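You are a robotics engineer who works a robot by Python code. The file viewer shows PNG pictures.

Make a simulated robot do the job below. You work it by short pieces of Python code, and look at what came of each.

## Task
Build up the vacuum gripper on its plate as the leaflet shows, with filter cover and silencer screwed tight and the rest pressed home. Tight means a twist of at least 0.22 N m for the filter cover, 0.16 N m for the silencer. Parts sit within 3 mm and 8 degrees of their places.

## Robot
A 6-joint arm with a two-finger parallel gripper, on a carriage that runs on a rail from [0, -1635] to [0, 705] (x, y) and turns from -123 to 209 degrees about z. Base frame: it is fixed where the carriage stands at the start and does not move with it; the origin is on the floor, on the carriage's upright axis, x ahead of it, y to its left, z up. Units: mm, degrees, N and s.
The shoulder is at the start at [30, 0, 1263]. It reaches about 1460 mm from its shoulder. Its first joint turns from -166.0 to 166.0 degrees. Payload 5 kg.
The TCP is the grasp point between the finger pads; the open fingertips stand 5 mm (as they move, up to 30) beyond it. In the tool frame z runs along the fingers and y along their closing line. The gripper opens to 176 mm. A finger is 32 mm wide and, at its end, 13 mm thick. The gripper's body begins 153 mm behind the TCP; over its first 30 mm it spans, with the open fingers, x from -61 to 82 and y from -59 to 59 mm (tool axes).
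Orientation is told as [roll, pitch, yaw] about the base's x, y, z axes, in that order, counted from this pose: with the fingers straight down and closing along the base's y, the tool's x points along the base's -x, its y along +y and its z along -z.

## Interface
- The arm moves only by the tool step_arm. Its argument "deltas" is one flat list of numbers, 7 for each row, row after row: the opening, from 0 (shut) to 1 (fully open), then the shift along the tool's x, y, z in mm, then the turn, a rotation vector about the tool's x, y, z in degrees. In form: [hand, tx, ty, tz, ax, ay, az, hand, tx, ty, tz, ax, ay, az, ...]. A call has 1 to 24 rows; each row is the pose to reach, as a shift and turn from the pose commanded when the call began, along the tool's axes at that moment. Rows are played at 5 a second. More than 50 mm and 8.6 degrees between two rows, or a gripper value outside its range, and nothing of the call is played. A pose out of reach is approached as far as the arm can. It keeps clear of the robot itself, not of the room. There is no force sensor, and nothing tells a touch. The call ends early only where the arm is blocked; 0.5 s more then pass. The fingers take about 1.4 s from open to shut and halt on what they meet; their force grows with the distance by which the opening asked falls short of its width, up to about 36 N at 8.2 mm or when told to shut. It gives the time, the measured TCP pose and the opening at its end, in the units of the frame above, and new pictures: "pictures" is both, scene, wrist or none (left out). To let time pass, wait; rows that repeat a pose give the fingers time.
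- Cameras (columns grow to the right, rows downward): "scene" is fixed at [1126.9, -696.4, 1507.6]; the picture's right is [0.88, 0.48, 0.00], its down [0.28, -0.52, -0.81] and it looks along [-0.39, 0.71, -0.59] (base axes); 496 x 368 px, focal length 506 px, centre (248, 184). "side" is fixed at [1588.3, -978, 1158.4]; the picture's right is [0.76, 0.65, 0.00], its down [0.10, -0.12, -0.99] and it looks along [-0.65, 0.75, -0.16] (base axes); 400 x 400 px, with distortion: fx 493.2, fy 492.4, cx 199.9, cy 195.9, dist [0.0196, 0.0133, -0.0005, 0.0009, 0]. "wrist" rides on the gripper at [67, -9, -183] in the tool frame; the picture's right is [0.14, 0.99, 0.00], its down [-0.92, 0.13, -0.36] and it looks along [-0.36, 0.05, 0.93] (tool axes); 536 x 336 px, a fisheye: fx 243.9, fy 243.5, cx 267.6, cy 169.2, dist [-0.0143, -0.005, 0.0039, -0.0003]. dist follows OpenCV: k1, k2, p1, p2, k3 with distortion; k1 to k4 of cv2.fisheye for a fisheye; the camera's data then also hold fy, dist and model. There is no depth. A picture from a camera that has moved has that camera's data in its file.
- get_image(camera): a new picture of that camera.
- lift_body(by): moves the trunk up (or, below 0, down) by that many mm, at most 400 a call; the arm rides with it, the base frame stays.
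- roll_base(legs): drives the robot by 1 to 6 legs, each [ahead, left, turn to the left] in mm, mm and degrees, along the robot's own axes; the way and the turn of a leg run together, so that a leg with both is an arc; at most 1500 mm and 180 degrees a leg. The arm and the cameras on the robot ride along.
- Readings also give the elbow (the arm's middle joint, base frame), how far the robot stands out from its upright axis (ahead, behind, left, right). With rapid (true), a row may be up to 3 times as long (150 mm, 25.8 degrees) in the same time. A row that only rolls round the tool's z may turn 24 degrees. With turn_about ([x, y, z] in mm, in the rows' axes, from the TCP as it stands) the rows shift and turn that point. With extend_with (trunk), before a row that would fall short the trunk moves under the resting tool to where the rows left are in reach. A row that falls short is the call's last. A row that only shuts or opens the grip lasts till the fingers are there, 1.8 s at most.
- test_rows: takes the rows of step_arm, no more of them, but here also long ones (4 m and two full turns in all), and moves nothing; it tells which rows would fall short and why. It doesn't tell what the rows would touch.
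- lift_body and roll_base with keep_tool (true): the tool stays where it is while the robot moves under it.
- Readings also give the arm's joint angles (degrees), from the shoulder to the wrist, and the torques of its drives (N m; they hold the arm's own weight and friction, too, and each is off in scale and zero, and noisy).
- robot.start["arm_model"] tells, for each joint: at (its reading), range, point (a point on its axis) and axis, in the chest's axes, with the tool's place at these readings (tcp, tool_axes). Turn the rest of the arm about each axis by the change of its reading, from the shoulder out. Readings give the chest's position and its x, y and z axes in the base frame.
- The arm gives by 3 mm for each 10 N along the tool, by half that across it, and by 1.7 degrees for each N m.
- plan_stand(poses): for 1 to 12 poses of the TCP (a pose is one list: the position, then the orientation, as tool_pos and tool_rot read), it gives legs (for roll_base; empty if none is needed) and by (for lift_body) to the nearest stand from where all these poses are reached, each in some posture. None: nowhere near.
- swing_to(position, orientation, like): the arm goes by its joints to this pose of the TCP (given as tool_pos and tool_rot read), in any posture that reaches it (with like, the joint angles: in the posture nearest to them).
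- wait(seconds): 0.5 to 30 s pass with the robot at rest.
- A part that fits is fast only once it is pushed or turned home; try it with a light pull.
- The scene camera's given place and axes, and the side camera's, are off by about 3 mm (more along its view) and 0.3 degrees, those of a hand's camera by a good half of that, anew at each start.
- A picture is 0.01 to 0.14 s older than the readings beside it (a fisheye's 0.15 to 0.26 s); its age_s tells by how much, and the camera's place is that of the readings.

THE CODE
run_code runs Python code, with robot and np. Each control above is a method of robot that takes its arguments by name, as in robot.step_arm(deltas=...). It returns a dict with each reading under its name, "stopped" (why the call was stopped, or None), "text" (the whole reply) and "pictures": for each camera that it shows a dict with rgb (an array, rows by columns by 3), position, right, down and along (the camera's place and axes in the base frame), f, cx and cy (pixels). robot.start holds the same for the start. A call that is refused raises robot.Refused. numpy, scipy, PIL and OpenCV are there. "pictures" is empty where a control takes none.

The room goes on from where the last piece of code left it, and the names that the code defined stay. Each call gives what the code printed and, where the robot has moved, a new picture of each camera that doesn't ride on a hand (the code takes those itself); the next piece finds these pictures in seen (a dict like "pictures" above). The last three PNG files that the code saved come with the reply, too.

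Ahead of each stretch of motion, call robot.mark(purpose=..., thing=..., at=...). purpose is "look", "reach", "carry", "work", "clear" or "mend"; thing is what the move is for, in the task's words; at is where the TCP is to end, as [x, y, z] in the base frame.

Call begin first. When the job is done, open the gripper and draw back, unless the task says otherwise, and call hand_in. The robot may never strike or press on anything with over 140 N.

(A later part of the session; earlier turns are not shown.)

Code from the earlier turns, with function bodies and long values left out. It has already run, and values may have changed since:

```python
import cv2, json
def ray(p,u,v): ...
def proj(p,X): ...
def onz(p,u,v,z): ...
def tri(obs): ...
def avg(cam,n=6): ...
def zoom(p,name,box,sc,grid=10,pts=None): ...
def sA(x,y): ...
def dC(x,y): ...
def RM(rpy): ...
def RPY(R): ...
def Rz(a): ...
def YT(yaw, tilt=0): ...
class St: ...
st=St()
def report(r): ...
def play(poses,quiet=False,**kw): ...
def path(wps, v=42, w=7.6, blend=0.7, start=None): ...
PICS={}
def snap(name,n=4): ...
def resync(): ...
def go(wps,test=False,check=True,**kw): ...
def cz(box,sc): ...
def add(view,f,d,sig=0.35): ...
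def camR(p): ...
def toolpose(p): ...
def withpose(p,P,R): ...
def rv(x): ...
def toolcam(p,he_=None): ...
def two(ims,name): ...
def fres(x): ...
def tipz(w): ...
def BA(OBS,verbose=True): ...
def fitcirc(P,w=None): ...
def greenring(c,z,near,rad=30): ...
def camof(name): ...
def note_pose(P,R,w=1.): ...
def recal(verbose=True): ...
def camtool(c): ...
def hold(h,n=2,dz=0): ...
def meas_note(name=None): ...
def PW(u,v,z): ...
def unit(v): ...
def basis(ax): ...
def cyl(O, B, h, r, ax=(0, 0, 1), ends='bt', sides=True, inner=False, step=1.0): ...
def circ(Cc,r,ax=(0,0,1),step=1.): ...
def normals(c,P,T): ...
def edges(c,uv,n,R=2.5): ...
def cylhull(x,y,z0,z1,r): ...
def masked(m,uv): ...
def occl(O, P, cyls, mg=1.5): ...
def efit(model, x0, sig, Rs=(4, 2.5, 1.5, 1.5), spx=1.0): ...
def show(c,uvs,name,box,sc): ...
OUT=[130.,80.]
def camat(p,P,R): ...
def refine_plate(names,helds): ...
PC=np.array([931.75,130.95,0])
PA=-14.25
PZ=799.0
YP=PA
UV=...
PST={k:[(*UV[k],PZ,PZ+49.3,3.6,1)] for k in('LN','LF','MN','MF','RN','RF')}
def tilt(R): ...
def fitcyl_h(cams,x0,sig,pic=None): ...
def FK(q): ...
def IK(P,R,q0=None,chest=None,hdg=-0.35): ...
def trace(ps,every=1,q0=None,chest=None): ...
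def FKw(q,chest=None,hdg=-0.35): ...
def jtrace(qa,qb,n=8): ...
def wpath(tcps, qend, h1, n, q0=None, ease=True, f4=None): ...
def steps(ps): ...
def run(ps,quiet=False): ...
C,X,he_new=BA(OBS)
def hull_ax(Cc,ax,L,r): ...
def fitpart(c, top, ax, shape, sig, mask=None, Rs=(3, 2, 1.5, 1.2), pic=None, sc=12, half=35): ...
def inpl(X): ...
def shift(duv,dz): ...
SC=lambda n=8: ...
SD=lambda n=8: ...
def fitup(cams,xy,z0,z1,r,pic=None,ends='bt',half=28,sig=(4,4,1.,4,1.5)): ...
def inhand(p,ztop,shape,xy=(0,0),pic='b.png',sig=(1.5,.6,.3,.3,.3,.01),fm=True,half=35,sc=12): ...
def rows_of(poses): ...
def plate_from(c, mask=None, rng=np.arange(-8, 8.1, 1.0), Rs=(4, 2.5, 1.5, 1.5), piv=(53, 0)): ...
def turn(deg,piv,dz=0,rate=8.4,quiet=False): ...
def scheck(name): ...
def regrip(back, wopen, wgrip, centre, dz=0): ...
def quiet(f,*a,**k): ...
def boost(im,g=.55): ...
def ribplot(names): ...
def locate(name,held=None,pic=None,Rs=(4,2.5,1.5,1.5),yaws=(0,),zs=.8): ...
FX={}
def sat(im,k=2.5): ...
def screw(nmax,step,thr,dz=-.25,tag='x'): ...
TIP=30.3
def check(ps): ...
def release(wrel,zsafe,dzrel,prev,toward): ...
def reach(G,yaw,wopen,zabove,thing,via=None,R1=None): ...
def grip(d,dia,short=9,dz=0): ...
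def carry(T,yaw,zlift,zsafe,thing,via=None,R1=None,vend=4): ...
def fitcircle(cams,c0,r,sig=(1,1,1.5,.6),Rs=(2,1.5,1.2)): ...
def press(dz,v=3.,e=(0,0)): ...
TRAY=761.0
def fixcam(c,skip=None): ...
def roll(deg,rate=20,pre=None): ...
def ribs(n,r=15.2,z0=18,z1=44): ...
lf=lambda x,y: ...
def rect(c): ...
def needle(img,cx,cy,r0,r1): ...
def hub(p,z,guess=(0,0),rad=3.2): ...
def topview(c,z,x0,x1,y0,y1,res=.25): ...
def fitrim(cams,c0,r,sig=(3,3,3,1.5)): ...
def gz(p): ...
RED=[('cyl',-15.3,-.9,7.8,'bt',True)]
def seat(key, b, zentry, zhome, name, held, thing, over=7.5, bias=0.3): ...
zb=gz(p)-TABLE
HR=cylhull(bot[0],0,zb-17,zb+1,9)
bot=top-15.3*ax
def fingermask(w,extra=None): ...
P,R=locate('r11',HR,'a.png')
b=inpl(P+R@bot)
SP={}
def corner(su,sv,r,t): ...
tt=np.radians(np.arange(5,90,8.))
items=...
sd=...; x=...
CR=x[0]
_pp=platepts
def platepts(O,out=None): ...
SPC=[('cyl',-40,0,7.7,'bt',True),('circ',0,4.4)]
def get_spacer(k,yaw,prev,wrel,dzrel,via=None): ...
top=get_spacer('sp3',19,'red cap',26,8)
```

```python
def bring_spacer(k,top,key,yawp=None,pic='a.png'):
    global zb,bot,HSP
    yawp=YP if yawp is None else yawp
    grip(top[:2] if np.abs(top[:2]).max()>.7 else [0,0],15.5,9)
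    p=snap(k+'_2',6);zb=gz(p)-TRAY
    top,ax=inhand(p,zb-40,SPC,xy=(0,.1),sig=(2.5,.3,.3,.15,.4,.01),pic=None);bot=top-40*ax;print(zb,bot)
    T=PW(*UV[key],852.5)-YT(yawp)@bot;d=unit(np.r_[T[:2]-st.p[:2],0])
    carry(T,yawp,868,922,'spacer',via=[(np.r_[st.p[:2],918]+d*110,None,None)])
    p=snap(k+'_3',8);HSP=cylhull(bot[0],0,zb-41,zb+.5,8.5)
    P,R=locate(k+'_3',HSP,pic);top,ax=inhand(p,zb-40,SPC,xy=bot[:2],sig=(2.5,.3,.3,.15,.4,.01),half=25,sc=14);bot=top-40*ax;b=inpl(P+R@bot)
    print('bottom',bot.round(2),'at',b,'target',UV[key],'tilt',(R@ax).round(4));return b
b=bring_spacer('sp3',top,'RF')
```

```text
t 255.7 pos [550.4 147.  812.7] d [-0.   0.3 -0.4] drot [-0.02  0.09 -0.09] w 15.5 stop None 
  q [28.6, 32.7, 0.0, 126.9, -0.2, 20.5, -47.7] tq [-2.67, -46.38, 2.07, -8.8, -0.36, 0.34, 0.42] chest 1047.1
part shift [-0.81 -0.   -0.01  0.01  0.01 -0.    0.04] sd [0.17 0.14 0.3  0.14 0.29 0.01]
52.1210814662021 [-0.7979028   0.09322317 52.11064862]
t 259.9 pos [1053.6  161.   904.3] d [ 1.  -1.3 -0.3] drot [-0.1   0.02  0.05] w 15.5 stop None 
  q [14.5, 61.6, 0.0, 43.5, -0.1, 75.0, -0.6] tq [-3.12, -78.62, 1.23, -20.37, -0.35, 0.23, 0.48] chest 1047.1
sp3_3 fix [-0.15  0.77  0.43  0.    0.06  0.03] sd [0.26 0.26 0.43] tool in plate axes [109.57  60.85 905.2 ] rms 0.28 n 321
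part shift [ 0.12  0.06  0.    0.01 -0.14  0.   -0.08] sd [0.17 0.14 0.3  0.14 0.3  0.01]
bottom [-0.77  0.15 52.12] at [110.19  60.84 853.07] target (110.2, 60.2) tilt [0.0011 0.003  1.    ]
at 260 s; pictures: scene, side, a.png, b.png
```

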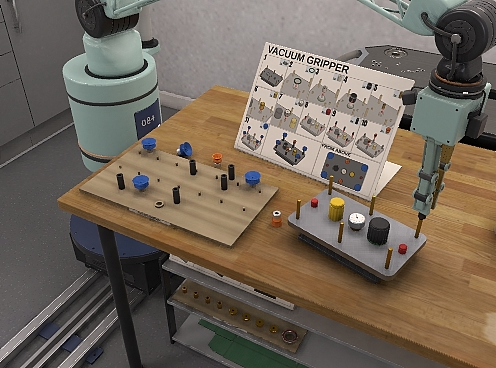

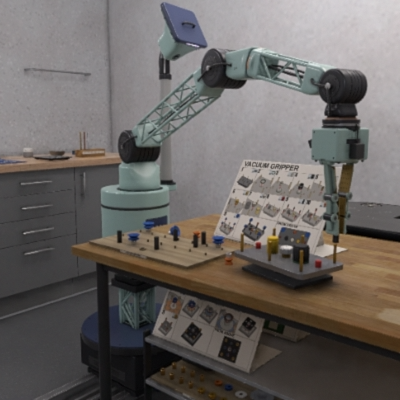

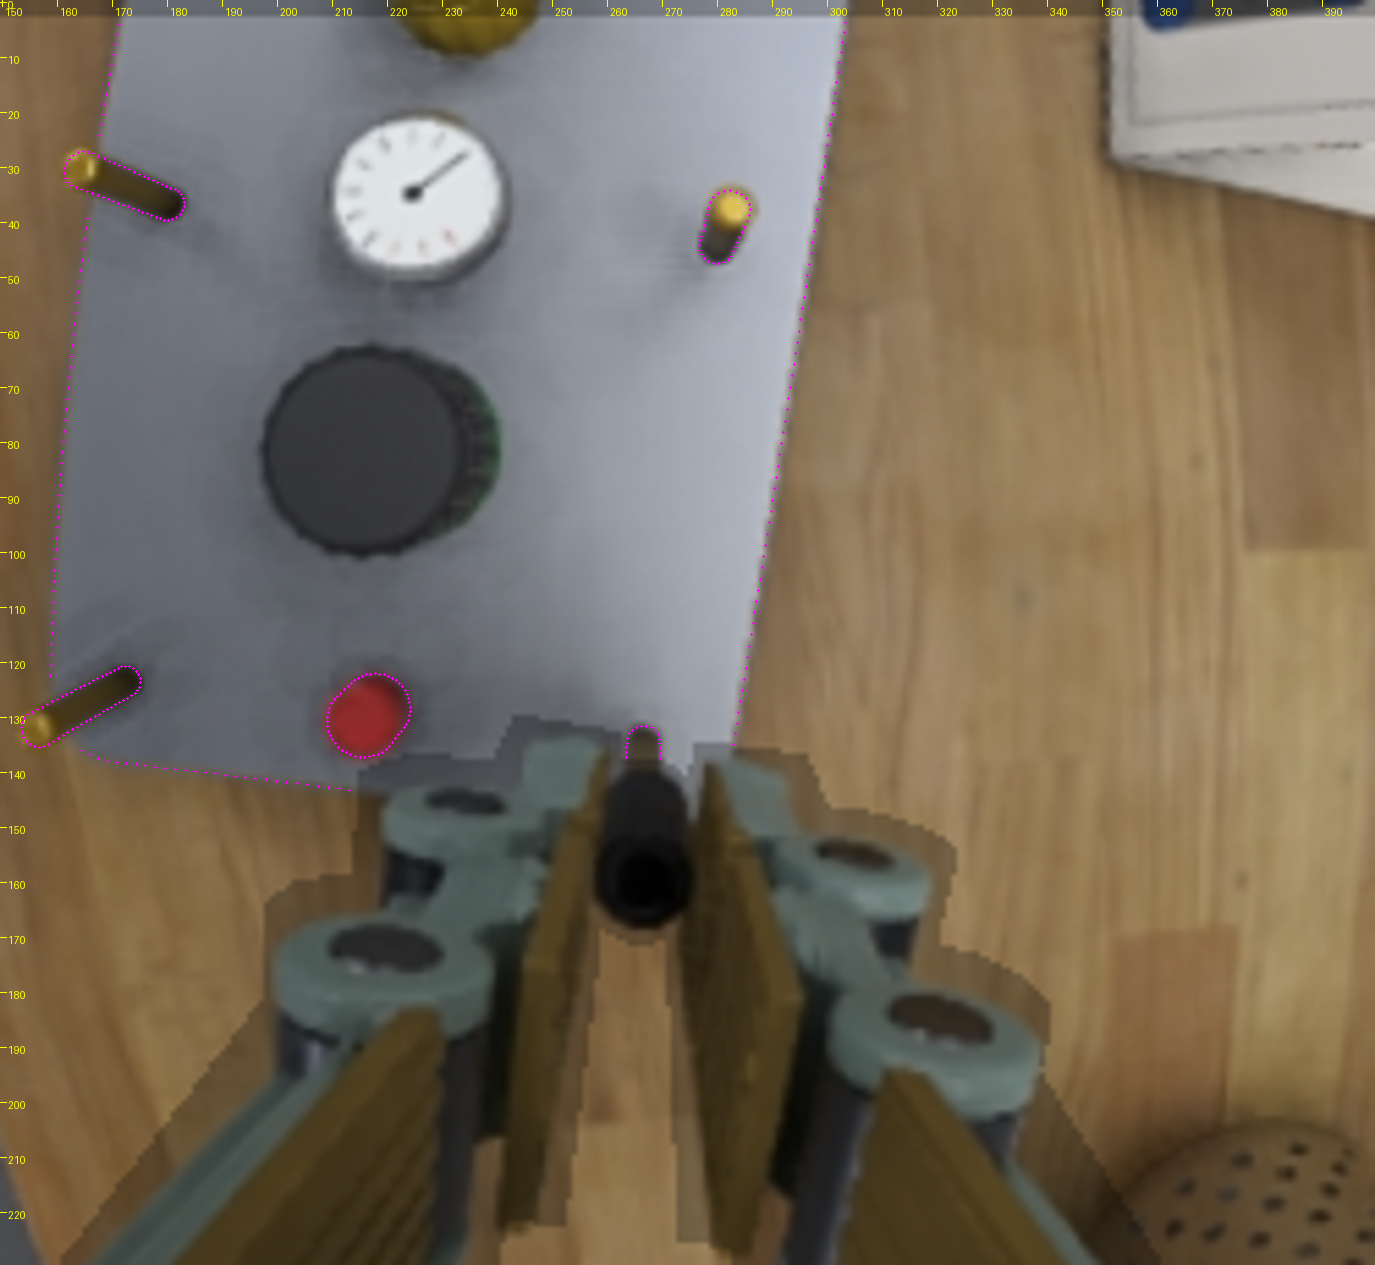

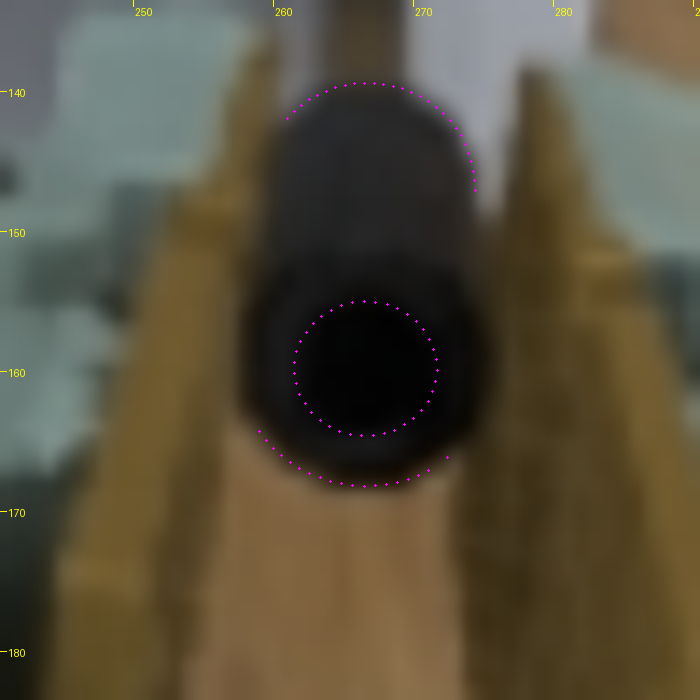

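```python
def put_spacer(k,key,b):
    ok=seat(key,b,848.3,799,k+'_4',HSP,'spacer',over=6,bias=.2)
    top,ax=inhand(PICS[list(PICS)[-1]],zb-40,SPC,xy=bot[:2],sig=(2.5,.3,.3,.15,.4,.01),half=25,sc=14)
    if ok: PST[key]=[(*UV[key],PZ,PZ+39.5,7.6,1),(*UV[key],PZ+39.5,PZ+49.3,3.6,0)]
    print('seated',ok);return ok
ok=put_spacer('sp3','RF',b)
```

```text
t 261.2 pos [1052.3  161.9  893.7] d [-0.3  0.2 -1.1] drot [0.02 0.1  0.05] w 15.5 stop None 
  q [14.6, 61.9, 0.0, 44.3, -0.1, 74.0, -0.7] tq [-1.64, -78.32, 1.83, -21.24, -0.36, 0.6, 0.32] chest 1047.1
sp3_4a fix [ 1.37  0.6   1.02 -0.    0.05  0.04] sd [0.24 0.25 0.45] tool in plate axes [109.53  60.51 895.  ] rms 0.3 n 310
  part at [110.13  60.57 842.88] aim 843.3
t 262.8 pos [1052.5  161.7  853.2] d [-0.1  0.  -1.3] drot [0.05 0.19 0.05] w 15.5 stop None 
  q [14.6, 63.2, 0.0, 46.2, -0.1, 70.8, -0.7] tq [-1.64, -80.47, 0.53, -19.29, -0.47, 0.61, 0.51] chest 1047.1
t 263.9 pos [1051.6  162.   850. ] d [-1.   0.3  5.5] drot [-0.    0.    0.05] w 15.5 stop None 
  q [14.6, 63.3, 0.0, 46.4, 0.0, 70.3, -0.7] tq [-0.62, -68.26, 1.2, -18.27, -0.44, -0.36, 0.39] chest 1047.2
sp3_4b fix [ 0.17  0.43 -0.02  0.    0.04  0.07] sd [0.18 0.19 0.36] tool in plate axes [109.56  60.16 850.1 ] rms 0.27 n 302
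  part at [110.27  60.27 797.97] home 799
part shift [-0.14  0.02 -0.    0.02  0.06 -0.    0.04] sd [0.17 0.14 0.3  0.14 0.29 0.01]
seated True
at 264 s; pictures: scene, side, b.png
```

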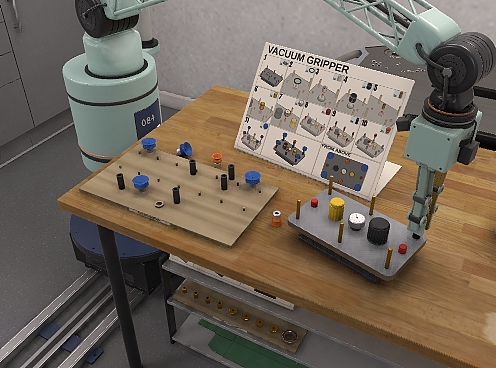

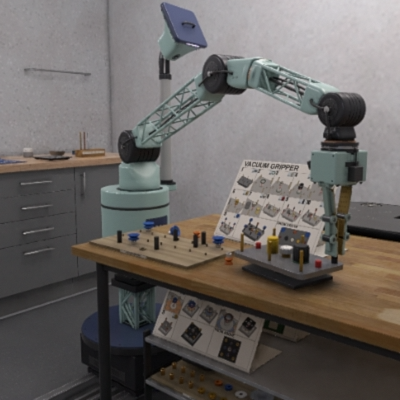

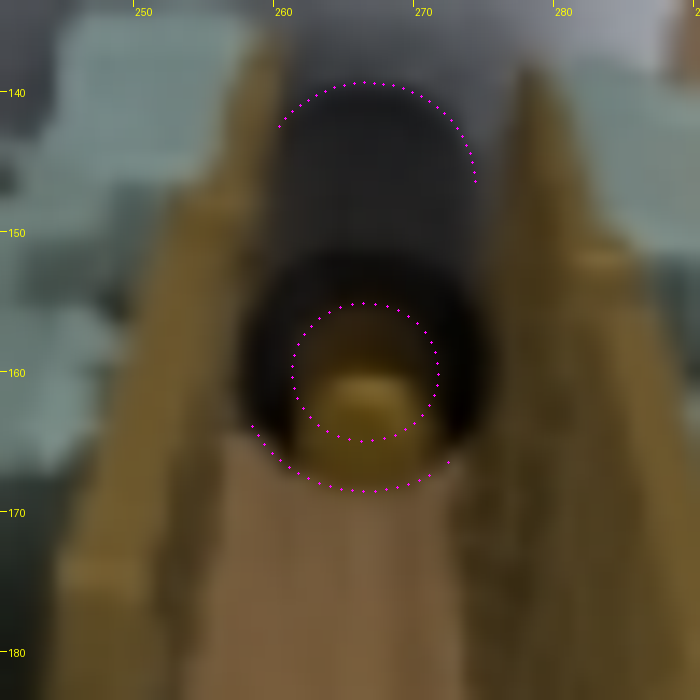

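```python
def seat(key,b,zentry,zhome,name,held,thing,over=7.5,bias=.2,depth=5):
    e=np.array(UV[key])-b[:2]+[bias,0];assert np.abs(e).max()<2.5,e
    robot.mark(purpose='work',thing=thing,at=list(map(float,shift(e,zhome-b[2]))))
    d1=b[2]-(zentry-depth)
    go([(shift(e*.9,-2.2),None,None,2.2),(shift(e*.9,-d1),None,None,3)],blend=.4)
    p=snap(name+'a',5);P,R=locate(name+'a',held,zs=1.2);b1=inpl(P+R@bot);print('  part at',b1,'aim',round(zentry-depth,1))
    if b1[2]>zentry-1.8: print('  NOT ENTERED');return False
    rest=(zentry-depth)-zhome
    if rest>12:
        ps=path([(shift((0,0),-(rest-5)),None,None,10),(shift((0,0),-(rest+over)),None,None,3.5)],blend=.4);play(ps+ps[-1:])
    else: press(rest+over,3)
    p=snap(name+'b',5);P,R=locate(name+'b',held,zs=1.2);b2=inpl(P+R@bot);print('  part at',b2,'home',zhome);return b2[2]<zhome+1.8
top=get_spacer('sp4',-45,'spacer',26,5.5)
assert np.abs(top[:2]).max()<3.5
b=bring_spacer('sp4',top,'RN')
```

```text
t 265.8 pos [1043.5  161.5  897.2] d [-1.1 -0.2  0.2] drot [ 0.   -0.    0.05] w 25.5 stop None 
  q [14.7, 60.6, 0.0, 47.0, 0.0, 72.4, -0.8] tq [-1.94, -78.2, 1.37, -20.1, -0.57, 0.12, 0.57] chest 1047.1
sp4_0 fix [1.39 1.31 0.26 0.01 0.02 0.02] sd [0.23 0.21 0.41] tool in plate axes [101.79  57.93 896.66] rms 0.3 n 333
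t 269.5 pos [585.3 161.7 813.6] d [-1.6  0.6  0.3] drot [ 0.07 -0.07 -0.  ] w 27.6 stop None 
  q [25.9, 33.7, 0.0, 123.7, 0.3, 22.6, 18.4] tq [-1.69, -48.09, 0.44, -9.71, -0.47, 0.08, 0.39] chest 1047.1
part shift [-0.25 -0.35  0.02  0.01 -0.04 -0.   -0.12] sd [0.15 0.09 0.3  0.17 0.18 0.01]
t 270.9 pos [585.2 161.8 814. ] d [-1.5  0.5  0.6] drot [-0.01 -0.15  0.  ] w 15.8 stop None 
  q [25.8, 33.7, 0.0, 123.8, 0.3, 22.5, 18.5] tq [-1.37, -47.15, 0.35, -8.57, -0.55, 0.16, 0.64] chest 1047.1
part shift [-1.32 -0.01  0.    0.03 -0.09  0.   -0.03] sd [0.17 0.15 0.3  0.14 0.3  0.01]
52.639730027158066 [-1.38182982  0.06917395 52.64074187]
t 274.9 pos [1022.2   44.7  905.5] d [-0.2 -1.   0.4] drot [ 0.12  0.07 -0.15] w 15.8 stop None 
  q [21.1, 62.8, 0.0, 40.9, 0.1, 76.4, -7.2] tq [-1.63, -80.67, 0.59, -21.59, -0.7, 0.17, 0.35] chest 1047.1
sp4_3 fix [ 0.13  1.01  0.59  0.07  0.02 -0.  ] sd [0.29 0.22 0.39] tool in plate axes [108.64 -60.82 905.31] rms 0.27 n 390
part shift [ 0.11  0.05 -0.    0.02  0.02 -0.   -0.22] sd [0.18 0.15 0.3  0.14 0.34 0.01]
bottom [-1.25  0.11 52.64] at [109.78 -60.61 852.68] target (110.2, -60.2) tilt [ 0.0019 -0.0022  1.    ]
at 275 s; pictures: scene, side, a.png, b.png
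```

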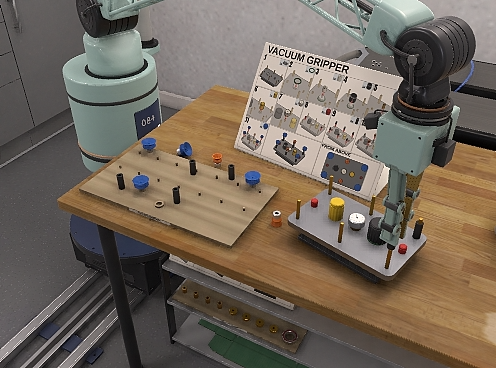

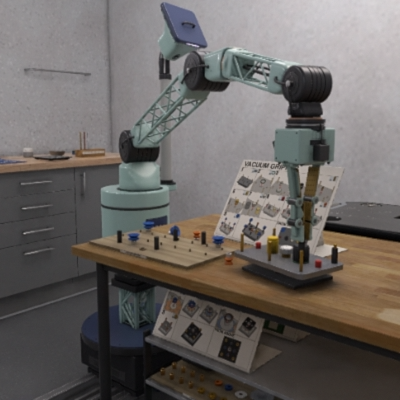

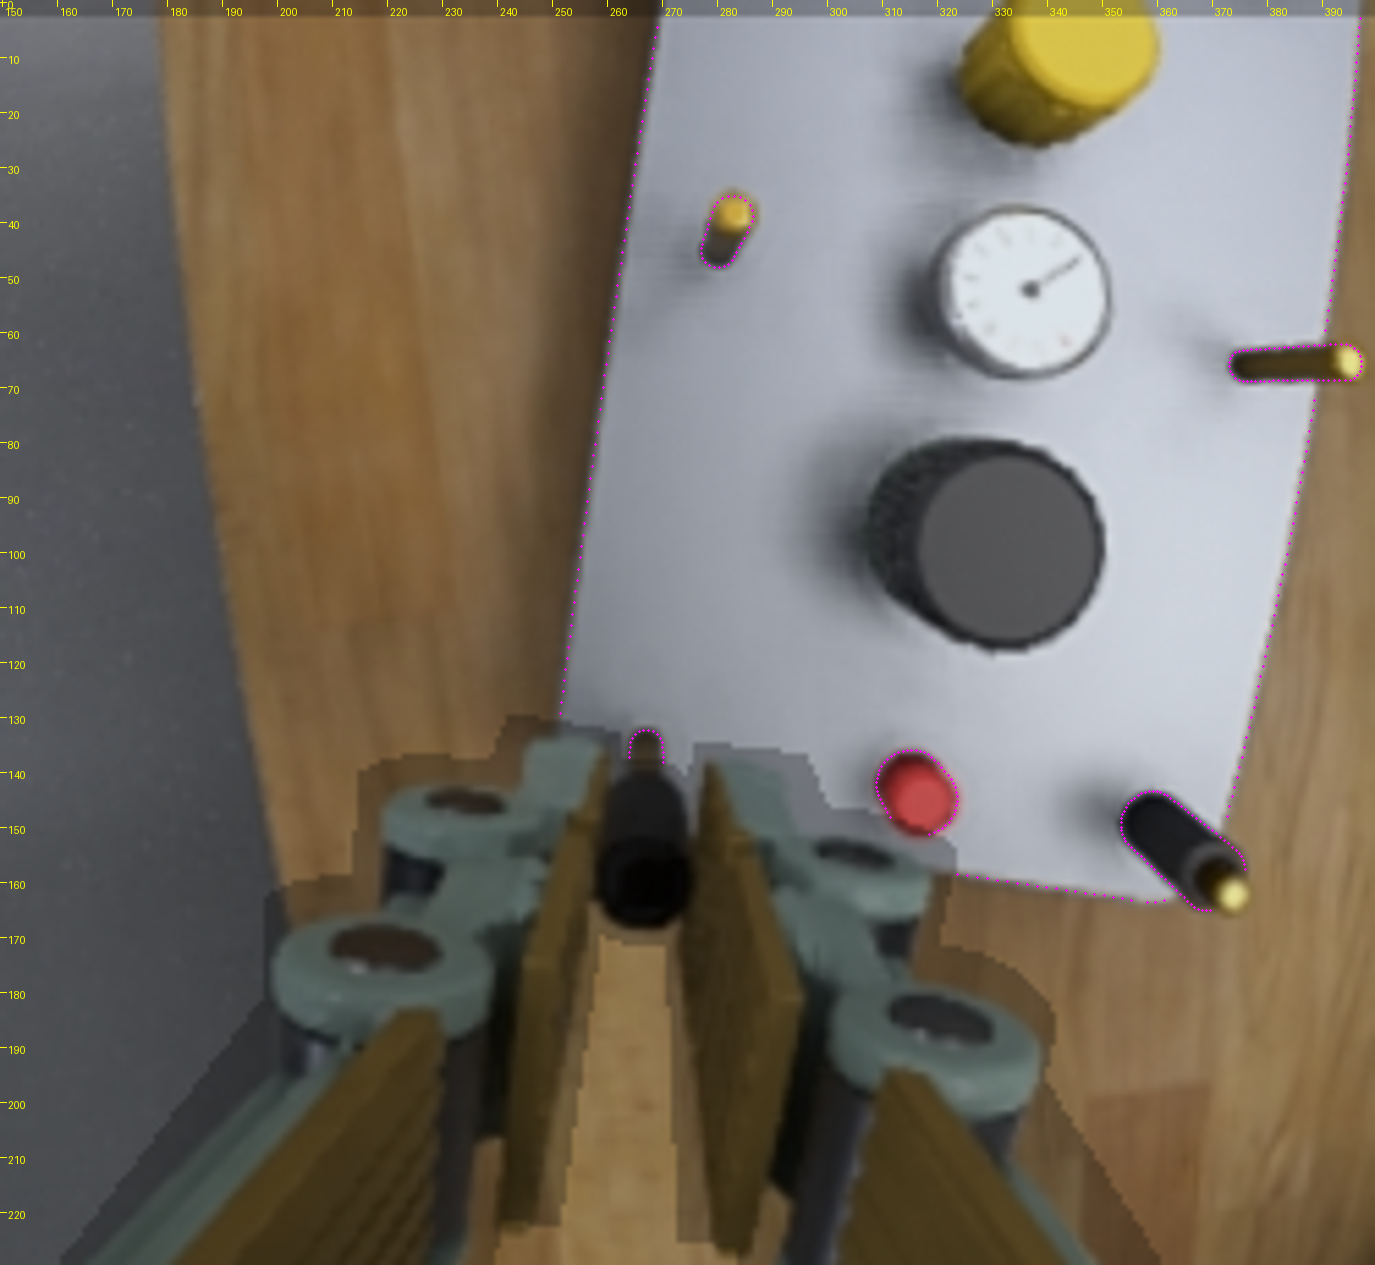

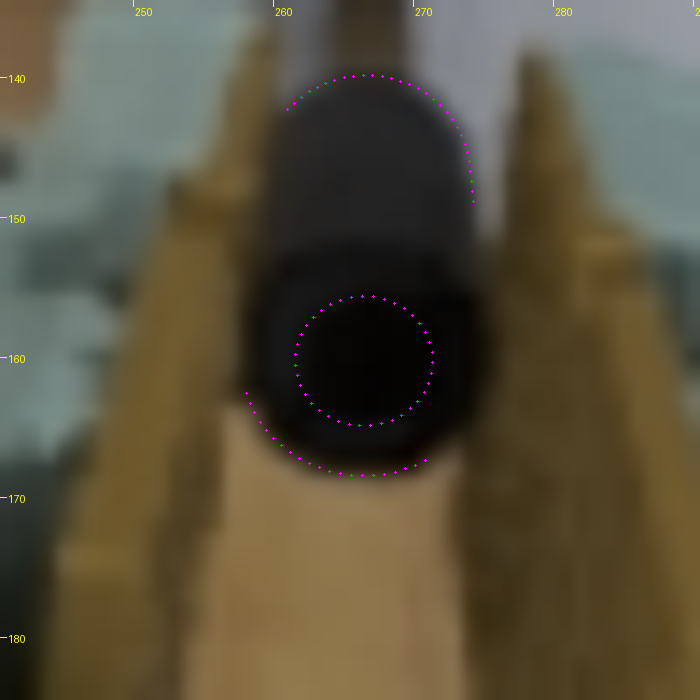

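```python
ok=put_spacer('sp4','RN',b)
print(ok, st.p, st.h)
import inspect
```

```text
t 276.1 pos [1023.    45.7  895.4] d [-0.  -0.3 -0.4] drot [ 0.12  0.07 -0.15] w 15.8 stop None 
  q [21.0, 63.1, 0.0, 41.2, 0.1, 75.8, -7.2] tq [-0.91, -78.87, 0.67, -20.0, -0.31, 0.17, 0.62] chest 1047.1
sp4_4a fix [ 0.13  0.5   0.96  0.06  0.01 -0.02] sd [0.28 0.21 0.41] tool in plate axes [109.58 -60.26 896.35] rms 0.27 n 383
  part at [110.73 -60.1  843.71] aim 843.3
t 278.2 pos [1020.9   45.7  851.4] d [-2.1 -0.3  5.9] drot [ 0.17 -0.15 -0.05] w 15.8 stop None 
  q [21.1, 64.4, 0.0, 44.0, 0.1, 71.6, -7.3] tq [-2.45, -67.33, 1.66, -15.41, -0.53, -0.46, 0.57] chest 1047.2
sp4_4b fix [ 1.13 -0.08 -0.65  0.04  0.02 -0.11] sd [0.23 0.14 0.35] tool in plate axes [109.12 -60.4  850.91] rms 0.28 n 366
  part at [110.43 -60.17 798.27] home 799
part shift [ 0.   -0.04 -0.01  0.03  0.15 -0.   -0.03] sd [0.18 0.14 0.3  0.14 0.31 0.01]
seated True
True [1023.01613985   45.96959544  845.46074187] 0.0369318181818182
at 278 s; pictures: scene, side, b.png
```

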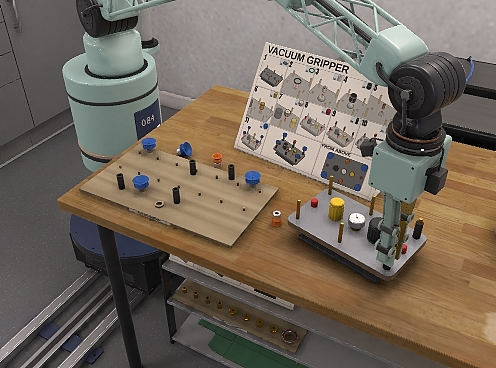

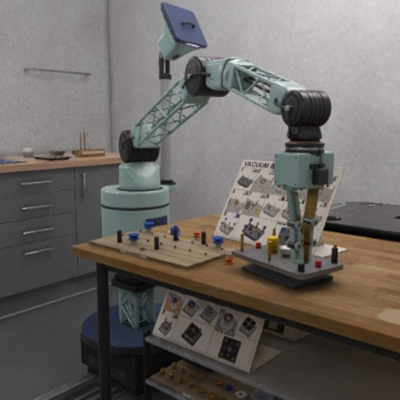

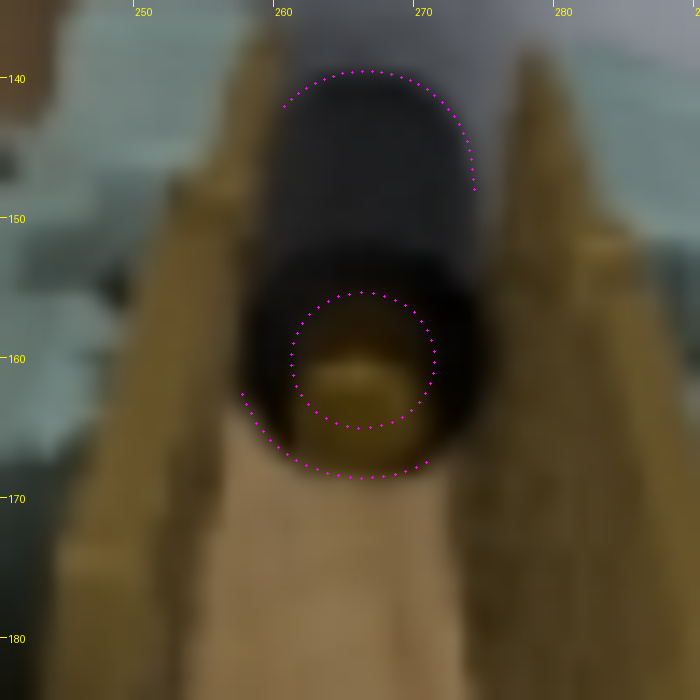

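```python
top=get_spacer('sp5',-14,'spacer',26,5.5); print(top); assert abs(top[:2]).max()<3.5
b=bring_spacer('sp5',top,'MF')
```

```text
t 280.0 pos [1013.9   47.9  898.1] d [-1.6 -0.8  1.1] drot [ 0.14 -0.24 -0.05] w 25.8 stop None 
  q [21.1, 61.4, 0.0, 44.9, 0.1, 73.5, -7.3] tq [-0.56, -77.87, 0.89, -20.74, -0.4, 0.17, 0.41] chest 1047.1
sp5_0 fix [ 1.63  0.65 -1.22 -0.04 -0.02 -0.02] sd [0.26 0.2  0.38] tool in plate axes [101.61 -59.97 896.42] rms 0.28 n 403
t 283.8 pos [581.3 207.8 813.9] d [0.3 0.7 0.6] drot [ 0.1  -0.02 -0.2 ] w 27.1 stop None 
  q [22.2, 32.6, 0.0, 126.7, 0.6, 20.8, -8.9] tq [-1.06, -46.77, 1.61, -8.01, -0.32, 0.2, 0.5] chest 1047.1
part shift [ 0.4  -1.45  0.01  0.09 -0.03  0.   -0.18] sd [0.15 0.09 0.3  0.17 0.18 0.01]
[ 0.40238796 -1.45348699 12.85844355]
t 285.1 pos [581.3 205.9 814.4] d [ 0.9 -0.1  0.9] drot [ 0.26 -0.08  0.33] w 15.7 stop None 
  q [22.4, 32.6, 0.0, 126.7, 0.7, 20.7, -9.7] tq [-1.62, -45.69, 1.66, -9.17, -0.7, 0.21, 0.48] chest 1047.1
part shift [-0.36 -0.03 -0.    0.03  0.02 -0.   -0.13] sd [0.17 0.15 0.3  0.14 0.32 0.01]
52.96684890527342 [-0.34461548  0.05250148 52.96633552]
t 288.6 pos [945.7 187.8 905. ] d [-0.5 -1.5 -0.5] drot [ 0.29 -0.07  0.05] w 15.7 stop None 
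  q [14.8, 49.0, 0.0, 71.6, 0.2, 59.4, -1.0] tq [-0.63, -68.98, 1.24, -18.66, -0.36, 0.21, 0.36] chest 1047.1
sp5_3 fix [0.03 0.93 0.16 0.01 0.08 0.03] sd [0.24 0.21 0.33] tool in plate axes [ -1.01  59.63 905.84] rms 0.25 n 509
part shift [ 0.07 -0.03  0.01  0.01 -0.09  0.   -0.16] sd [0.17 0.14 0.3  0.14 0.3  0.01]
bottom [-0.34  0.01 52.98] at [ -0.76  59.83 852.87] target (0, 60.2) tilt [-0.0007 -0.0033  1.    ]
at 289 s; pictures: scene, side, a.png, b.png
```

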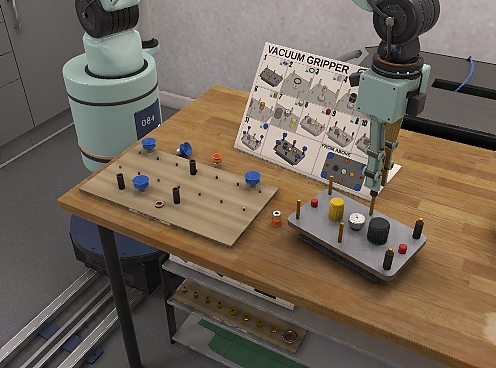

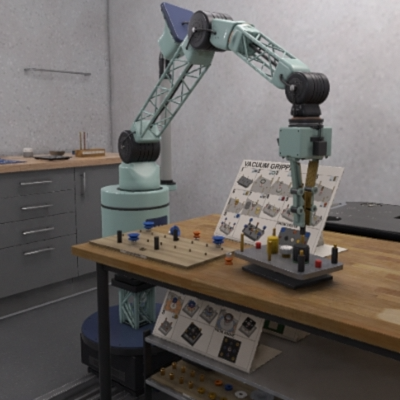

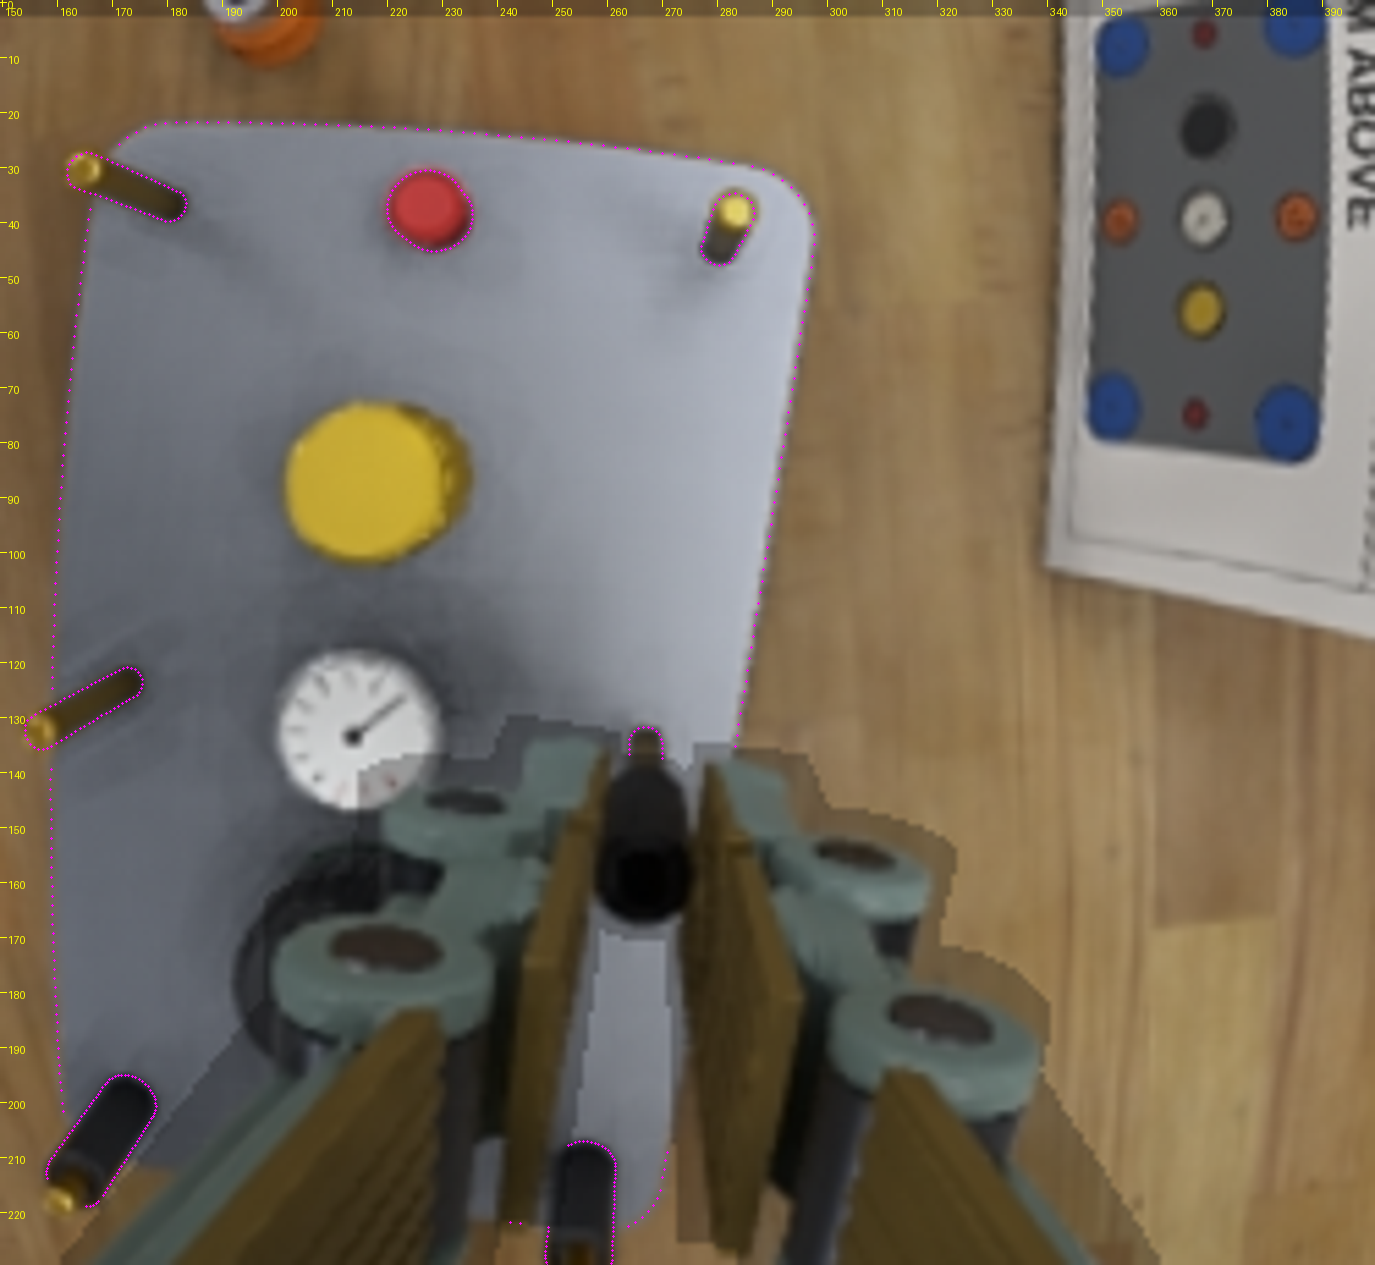

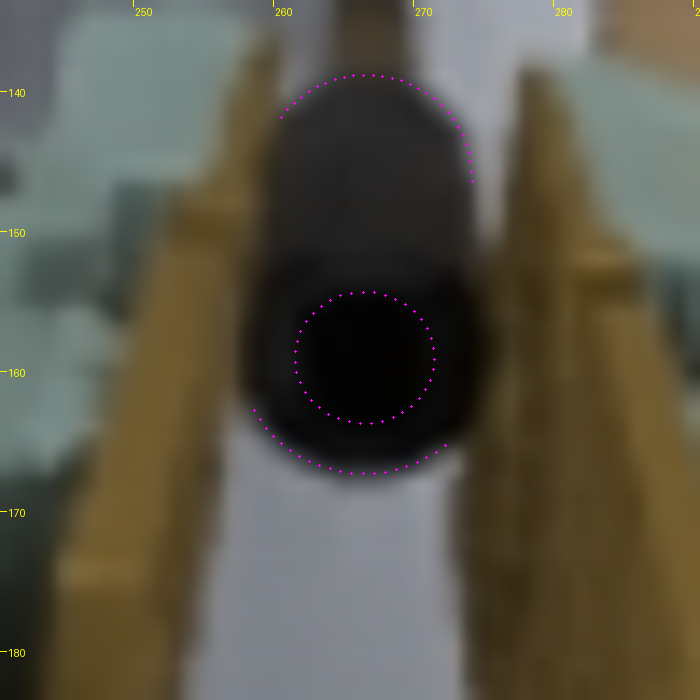

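```python
ok=put_spacer('sp5','MF',b); assert ok
top=get_spacer('sp2',-14,'spacer',26,5.5); print(top); assert abs(top[:2]).max()<3.5
b=bring_spacer('sp2',top,'MN',pic=None)
```

```text
t 289.8 pos [946.  188.3 896.3] d [-1.1 -1.1  0.4] drot [0.32 0.02 0.05] w 15.7 stop None 
  q [14.7, 49.6, 0.0, 71.7, 0.2, 58.8, -0.9] tq [-1.63, -69.76, 2.73, -18.67, -0.29, -0.23, 0.38] chest 1047.1
sp5_4a fix [0.65 0.98 0.92 0.01 0.12 0.04] sd [0.23 0.19 0.36] tool in plate axes [ -0.01  60.47 897.09] rms 0.3 n 517
  part at [  0.14  60.63 844.11] aim 843.3
t 291.8 pos [946.6 189.1 852.4] d [-0.5 -0.3  6.8] drot [ 0.29 -0.07  0.05] w 15.7 stop None 
  q [14.7, 51.6, 0.0, 73.2, 0.2, 55.1, -0.9] tq [-2.83, -56.49, 0.21, -13.09, -0.32, -0.39, 0.52] chest 1047.9
sp5_4b fix [ 0.42  0.57 -0.71  0.05  0.16  0.  ] sd [0.16 0.12 0.29] tool in plate axes [ -0.04  60.53 851.51] rms 0.29 n 515
  part at [  0.16  60.69 798.54] home 799
part shift [ 0.01 -0.03  0.01  0.02 -0.12  0.   -0.14] sd [0.17 0.13 0.3  0.14 0.3  0.01]
seated True
t 293.6 pos [939.  186.6 897.6] d [-0.5 -0.6  0.6] drot [ 0.05 -0.22 -0.05] w 25.7 stop None 
  q [15.0, 48.8, 0.0, 73.3, 0.2, 57.7, -1.2] tq [-0.82, -65.59, 1.58, -17.8, -0.47, 0.29, 0.51] chest 1047.8
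sp2_0 fix [ 0.66  1.15 -1.79  0.09  0.02  0.02] sd [0.21 0.18 0.31] tool in plate axes [ -6.07  56.76 895.88] rms 0.27 n 537
t 297.2 pos [514.9  61.2 812.1] d [ 0.1  0.8 -1.2] drot [ 0.02  0.1  -0.2 ] w 28.0 stop None 
  q [37.4, 33.4, 0.0, 124.8, -0.1, 21.9, -23.5] tq [-1.21, -47.13, 1.67, -9.92, -0.57, 0.11, 0.52] chest 1047.2
part shift [-0.92 -0.81  0.01  0.04 -0.06  0.   -0.07] sd [0.15 0.1  0.3  0.17 0.18 0.01]
[-0.91946953 -0.81307311 11.71191145]
t 298.5 pos [514.3  59.4 813.4] d [-1.1 -0.1  0.3] drot [ 0.02  0.1  -0.17] w 15.5 stop None 
  q [37.4, 33.4, 0.0, 124.7, -0.1, 22.0, -23.5] tq [-1.43, -46.5, 2.02, -9.53, -0.36, 0.09, 0.38] chest 1047.2
part shift [-0.8   0.04 -0.01 -0.   -0.    0.   -0.12] sd [0.19 0.16 0.3  0.14 0.35 0.01]
52.322338103686434 [-0.80243035  0.13924495 52.31701071]
t 302.1 pos [916.2  73.7 904.2] d [ 0.1  1.  -0.6] drot [-0.    0.    0.05] w 15.5 stop None 
  q [21.9, 49.9, 0.0, 69.8, 0.0, 60.3, -8.1] tq [-1.15, -69.78, 1.58, -18.64, -0.39, 0.16, 0.4] chest 1047.2
sp2_3 fix [-0.27  0.31 -0.27  0.05  0.05  0.04] sd [0.25 0.21 0.34] tool in plate axes [ -1.53 -60.16 903.95] rms 0.3 n 474
part shift [-0.03 -0.01  0.    0.01 -0.02  0.   -0.15] sd [0.19 0.15 0.3  0.14 0.34 0.01]
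bottom [-0.84  0.13 52.32] at [ -0.76 -60.05 851.63] target (0, -60.2) tilt [0.0012 0.0001 1.    ]
at 302 s; pictures: scene, side, b.png
```

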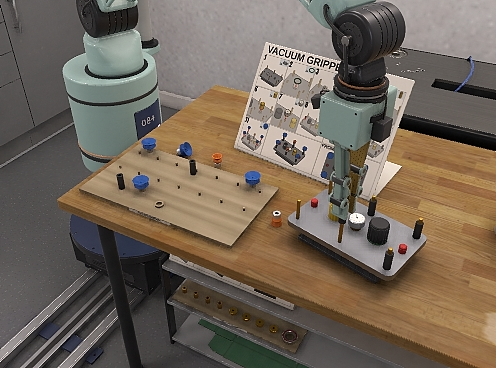

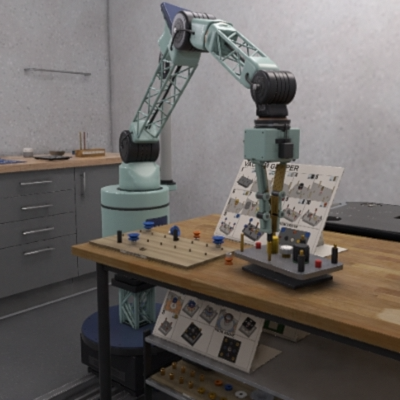

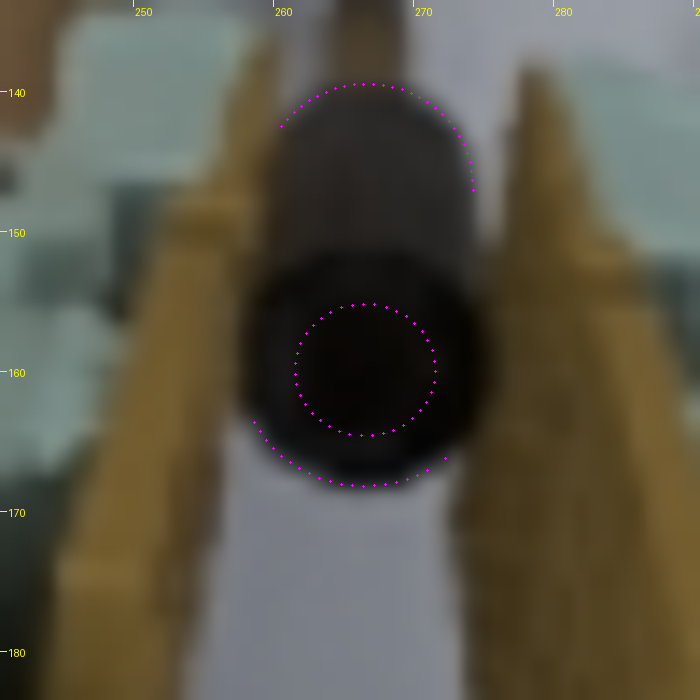

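```python
ok=put_spacer('sp2','MN',b); assert ok
top=get_spacer('sp6',-14,'spacer',26,5.5); print(top); assert abs(top[:2]).max()<3.5
b=bring_spacer('sp6',top,'LF',pic=None)
```

```text
t 303.3 pos [916.9  72.7 896.3] d [-0.   0.4 -0.2] drot [0.05 0.19 0.05] w 15.5 stop None 
  q [21.9, 50.4, 0.0, 69.8, 0.0, 60.0, -8.1] tq [-1.92, -69.89, 1.46, -18.8, -0.45, 0.28, 0.5] chest 1047.2
sp2_4a fix [ 0.63 -0.35  0.36  0.06  0.04  0.03] sd [0.24 0.2  0.35] tool in plate axes [  0.08 -60.37 897.41] rms 0.31 n 485
  part at [  0.67 -60.2  845.09] aim 843.3
t 305.4 pos [916.6  71.6 850.7] d [-0.3 -0.7  4.5] drot [ 0.   -0.    0.05] w 15.5 stop None 
  q [21.9, 52.4, 0.0, 71.5, 0.0, 56.1, -8.1] tq [-1.27, -65.43, 1.08, -17.03, -0.51, -0.21, 0.4] chest 1047.3
sp2_4b fix [ 0.63  0.76 -0.48  0.08  0.04  0.01] sd [0.16 0.12 0.28] tool in plate axes [ -0.39 -60.61 850.3 ] rms 0.31 n 500
  part at [  0.35 -60.5  797.97] home 799
part shift [-0.03 -0.   -0.    0.01  0.06 -0.   -0.06] sd [0.19 0.16 0.3  0.14 0.33 0.01]
seated True
t 307.1 pos [909.2  75.1 897.1] d [0.  0.9 0.1] drot [-0.02 -0.1   0.05] w 25.5 stop None 
  q [21.9, 49.5, 0.0, 71.8, 0.0, 58.6, -8.1] tq [-1.51, -69.56, 0.69, -20.01, -0.52, 0.22, 0.5] chest 1047.2
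sp6_0 fix [ 2.01 -0.37 -2.37 -0.08 -0.01  0.02] sd [0.22 0.19 0.32] tool in plate axes [ -6.36 -59.98 895.43] rms 0.34 n 537
t 310.8 pos [482.2 177.6 814.5] d [-0.3 -1.7  1.2] drot [-0.22 -0.05 -0.1 ] w 26.8 stop None 
  q [29.2, 29.5, 0.0, 136.1, -0.4, 14.4, -15.1] tq [-0.68, -40.72, 1.52, -6.4, -0.69, 0.12, 0.59] chest 1047.3
part shift [-0.6   0.47  0.01 -0.04 -0.06  0.    0.06] sd [0.16 0.1  0.3  0.17 0.18 0.01]
[-0.59995517  0.4701447  12.73616324]
t 312.2 pos [482.2 177.6 814.4] d [-0.2 -1.4  1. ] drot [-0.19 -0.06 -0.11] w 15.9 stop None 
  q [29.2, 29.5, 0.0, 136.1, -0.5, 14.4, -15.0] tq [-1.9, -40.86, 1.85, -6.94, -0.68, 0.03, 0.46] chest 1047.2
part shift [-0.55 -0.04  0.    0.01 -0.06  0.   -0.15] sd [0.2  0.17 0.3  0.14 0.36 0.01]
52.67382898097662 [-0.59048743  0.05122269 52.67878039]
t 315.8 pos [839.4 218.4 906.8] d [0.2 1.9 1.6] drot [-0.22 -0.05  0.15] w 15.9 stop None 
  q [14.6, 40.2, 0.0, 91.0, -0.2, 48.9, -0.7] tq [-0.84, -60.66, 1.22, -17.03, -0.46, 0.14, 0.42] chest 1047.2
sp6_3 fix [-0.91 -0.33 -0.53  0.03  0.07  0.04] sd [0.22 0.26 0.44] tool in plate axes [-111.75   60.86  905.75] rms 0.25 n 469
part shift [ 0.14  0.01  0.01 -0.   -0.16 -0.   -0.17] sd [0.19 0.15 0.3  0.14 0.34 0.01]
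bottom [-0.56  0.06 52.69] at [-111.25   60.75  853.07] target (-110.2, 60.2) tilt [-0.0007  0.0036  1.    ]
at 316 s; pictures: scene, side, b.png
```

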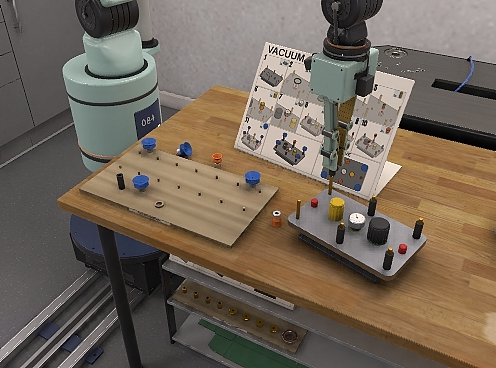

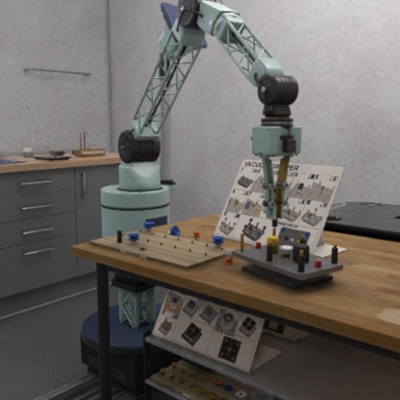

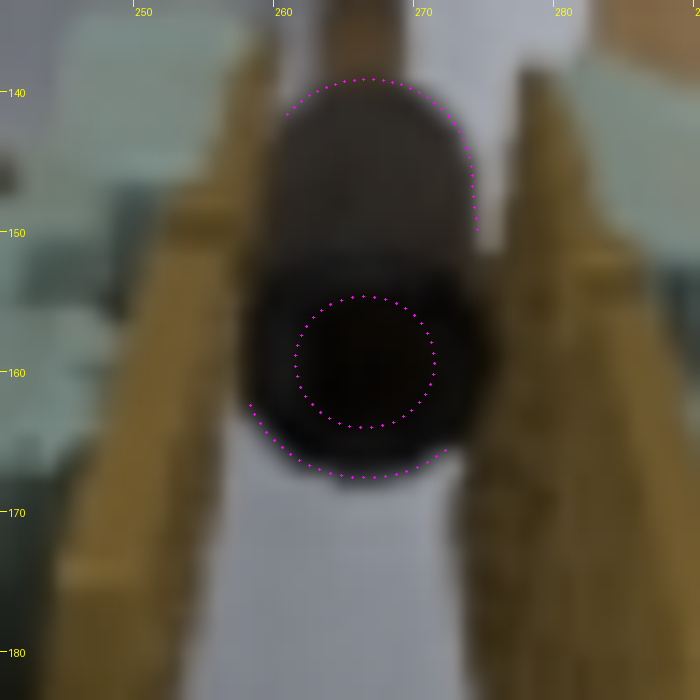

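```python
ok=put_spacer('sp6','LF',b); assert ok
print(SP['sp1'])
top=get_spacer('sp1',17,'spacer',26,5.5); print(top); assert abs(top[:2]).max()<3.5
b=bring_spacer('sp1',top,'LN',pic='a.png')
```

```text
t 317.0 pos [840.2 214.6 896.1] d [ 0.1 -1.2  0.7] drot [-0.22 -0.05  0.15] w 15.9 stop None 
  q [14.8, 40.8, 0.0, 91.2, -0.1, 48.0, -0.9] tq [-1.37, -59.99, 0.09, -16.65, -0.67, 0.41, 0.41] chest 1047.2
sp6_4a fix [-0.15  1.45  0.35  0.02  0.04  0.13] sd [0.22 0.24 0.48] tool in plate axes [-110.25   59.84  896.51] rms 0.28 n 451
  part at [-109.71   59.73  843.82] aim 843.3
t 319.0 pos [839.  215.6 851.2] d [-1.1 -0.2  6.1] drot [-0.27 -0.24  0.15] w 15.9 stop None 
  q [14.7, 43.2, 0.0, 92.7, -0.2, 43.9, -0.8] tq [-0.72, -47.78, 0.92, -11.27, -0.72, -0.37, 0.44] chest 1048.2
sp6_4b fix [ 0.22  0.81 -1.56  0.04  0.08  0.06] sd [0.17 0.19 0.42] tool in plate axes [-110.5    59.69  849.61] rms 0.3 n 347
  part at [-109.78   59.58  796.92] home 799
part shift [-0.12 -0.02 -0.   -0.01  0.04 -0.    0.02] sd [0.21 0.15 0.3  0.14 0.35 0.01]
seated True
[360.76600681  41.46258367 760.62560649 799.08021122   7.59304858]
t 320.9 pos [832.3 212.7 897.5] d [-0.3 -0.3  0.5] drot [-0.15 -0.17  0.15] w 26.1 stop None 
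  q [15.1, 40.3, 0.0, 92.1, 0.0, 47.5, -1.4] tq [-0.34, -60.44, 2.09, -16.89, -0.58, 0.26, 0.56] chest 1047.8
sp1_0 fix [ 1.48  0.41 -1.01  0.02  0.07 -0.03] sd [0.21 0.22 0.43] tool in plate axes [-115.57   55.4   896.62] rms 0.29 n 452
t 324.8 pos [358.7  42.4 812.2] d [-2.1  0.1 -1.1] drot [-0.  -0.  -0.1] w 27.3 stop None 
  q [49.6, 29.4, 0.0, 137.0, 0.0, 13.7, -67.1] tq [-2.37, -41.66, 0.68, -6.83, -0.47, 0.16, 0.31] chest 1047.8
part shift [-0.84 -0.75 -0.   -0.02 -0.03  0.    0.04] sd [0.15 0.09 0.3  0.17 0.18 0.01]
[-0.83996677 -0.74811119 11.60275307]
t 326.1 pos [361.1  41.6 812.2] d [-0.4 -0.1 -0.8] drot [ 0.    0.02 -0.1 ] w 16.1 stop None 
  q [49.5, 29.4, 0.0, 136.8, -0.1, 13.7, -66.9] tq [-0.87, -40.02, 1.4, -6.43, -0.26, -0.01, 0.27] chest 1047.8
part shift [ 0.02 -0.02 -0.01  0.02  0.17 -0.    0.01] sd [0.16 0.13 0.3  0.14 0.29 0.01]
52.02633182367117 [ 0.13963955  0.06518263 52.01372392]
t 330.2 pos [809.3 100.3 905.9] d [-0.9  0.7  1.4] drot [ 0.07 -0.12  0.15] w 16.1 stop None 
  q [22.9, 41.0, 0.0, 89.4, 0.1, 49.5, -9.2] tq [-1.47, -60.38, 0.31, -16.46, -0.36, 0.31, 0.23] chest 1047.8
sp1_3 fix [ 0.03  0.82 -1.18  0.04  0.09  0.01] sd [0.22 0.27 0.43] tool in plate axes [-110.6   -59.33  904.28] rms 0.26 n 437
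part shift [ 0.07  0.    0.    0.    0.   -0.   -0.17] sd [0.16 0.14 0.3  0.14 0.31 0.01]
bottom [ 0.21  0.07 52.03] at [-110.77  -59.21  852.25] target (-110.2, -60.2) tilt [-0.0011 -0.0008  1.    ]
at 330 s; pictures: scene, side, a.png, b.png
```

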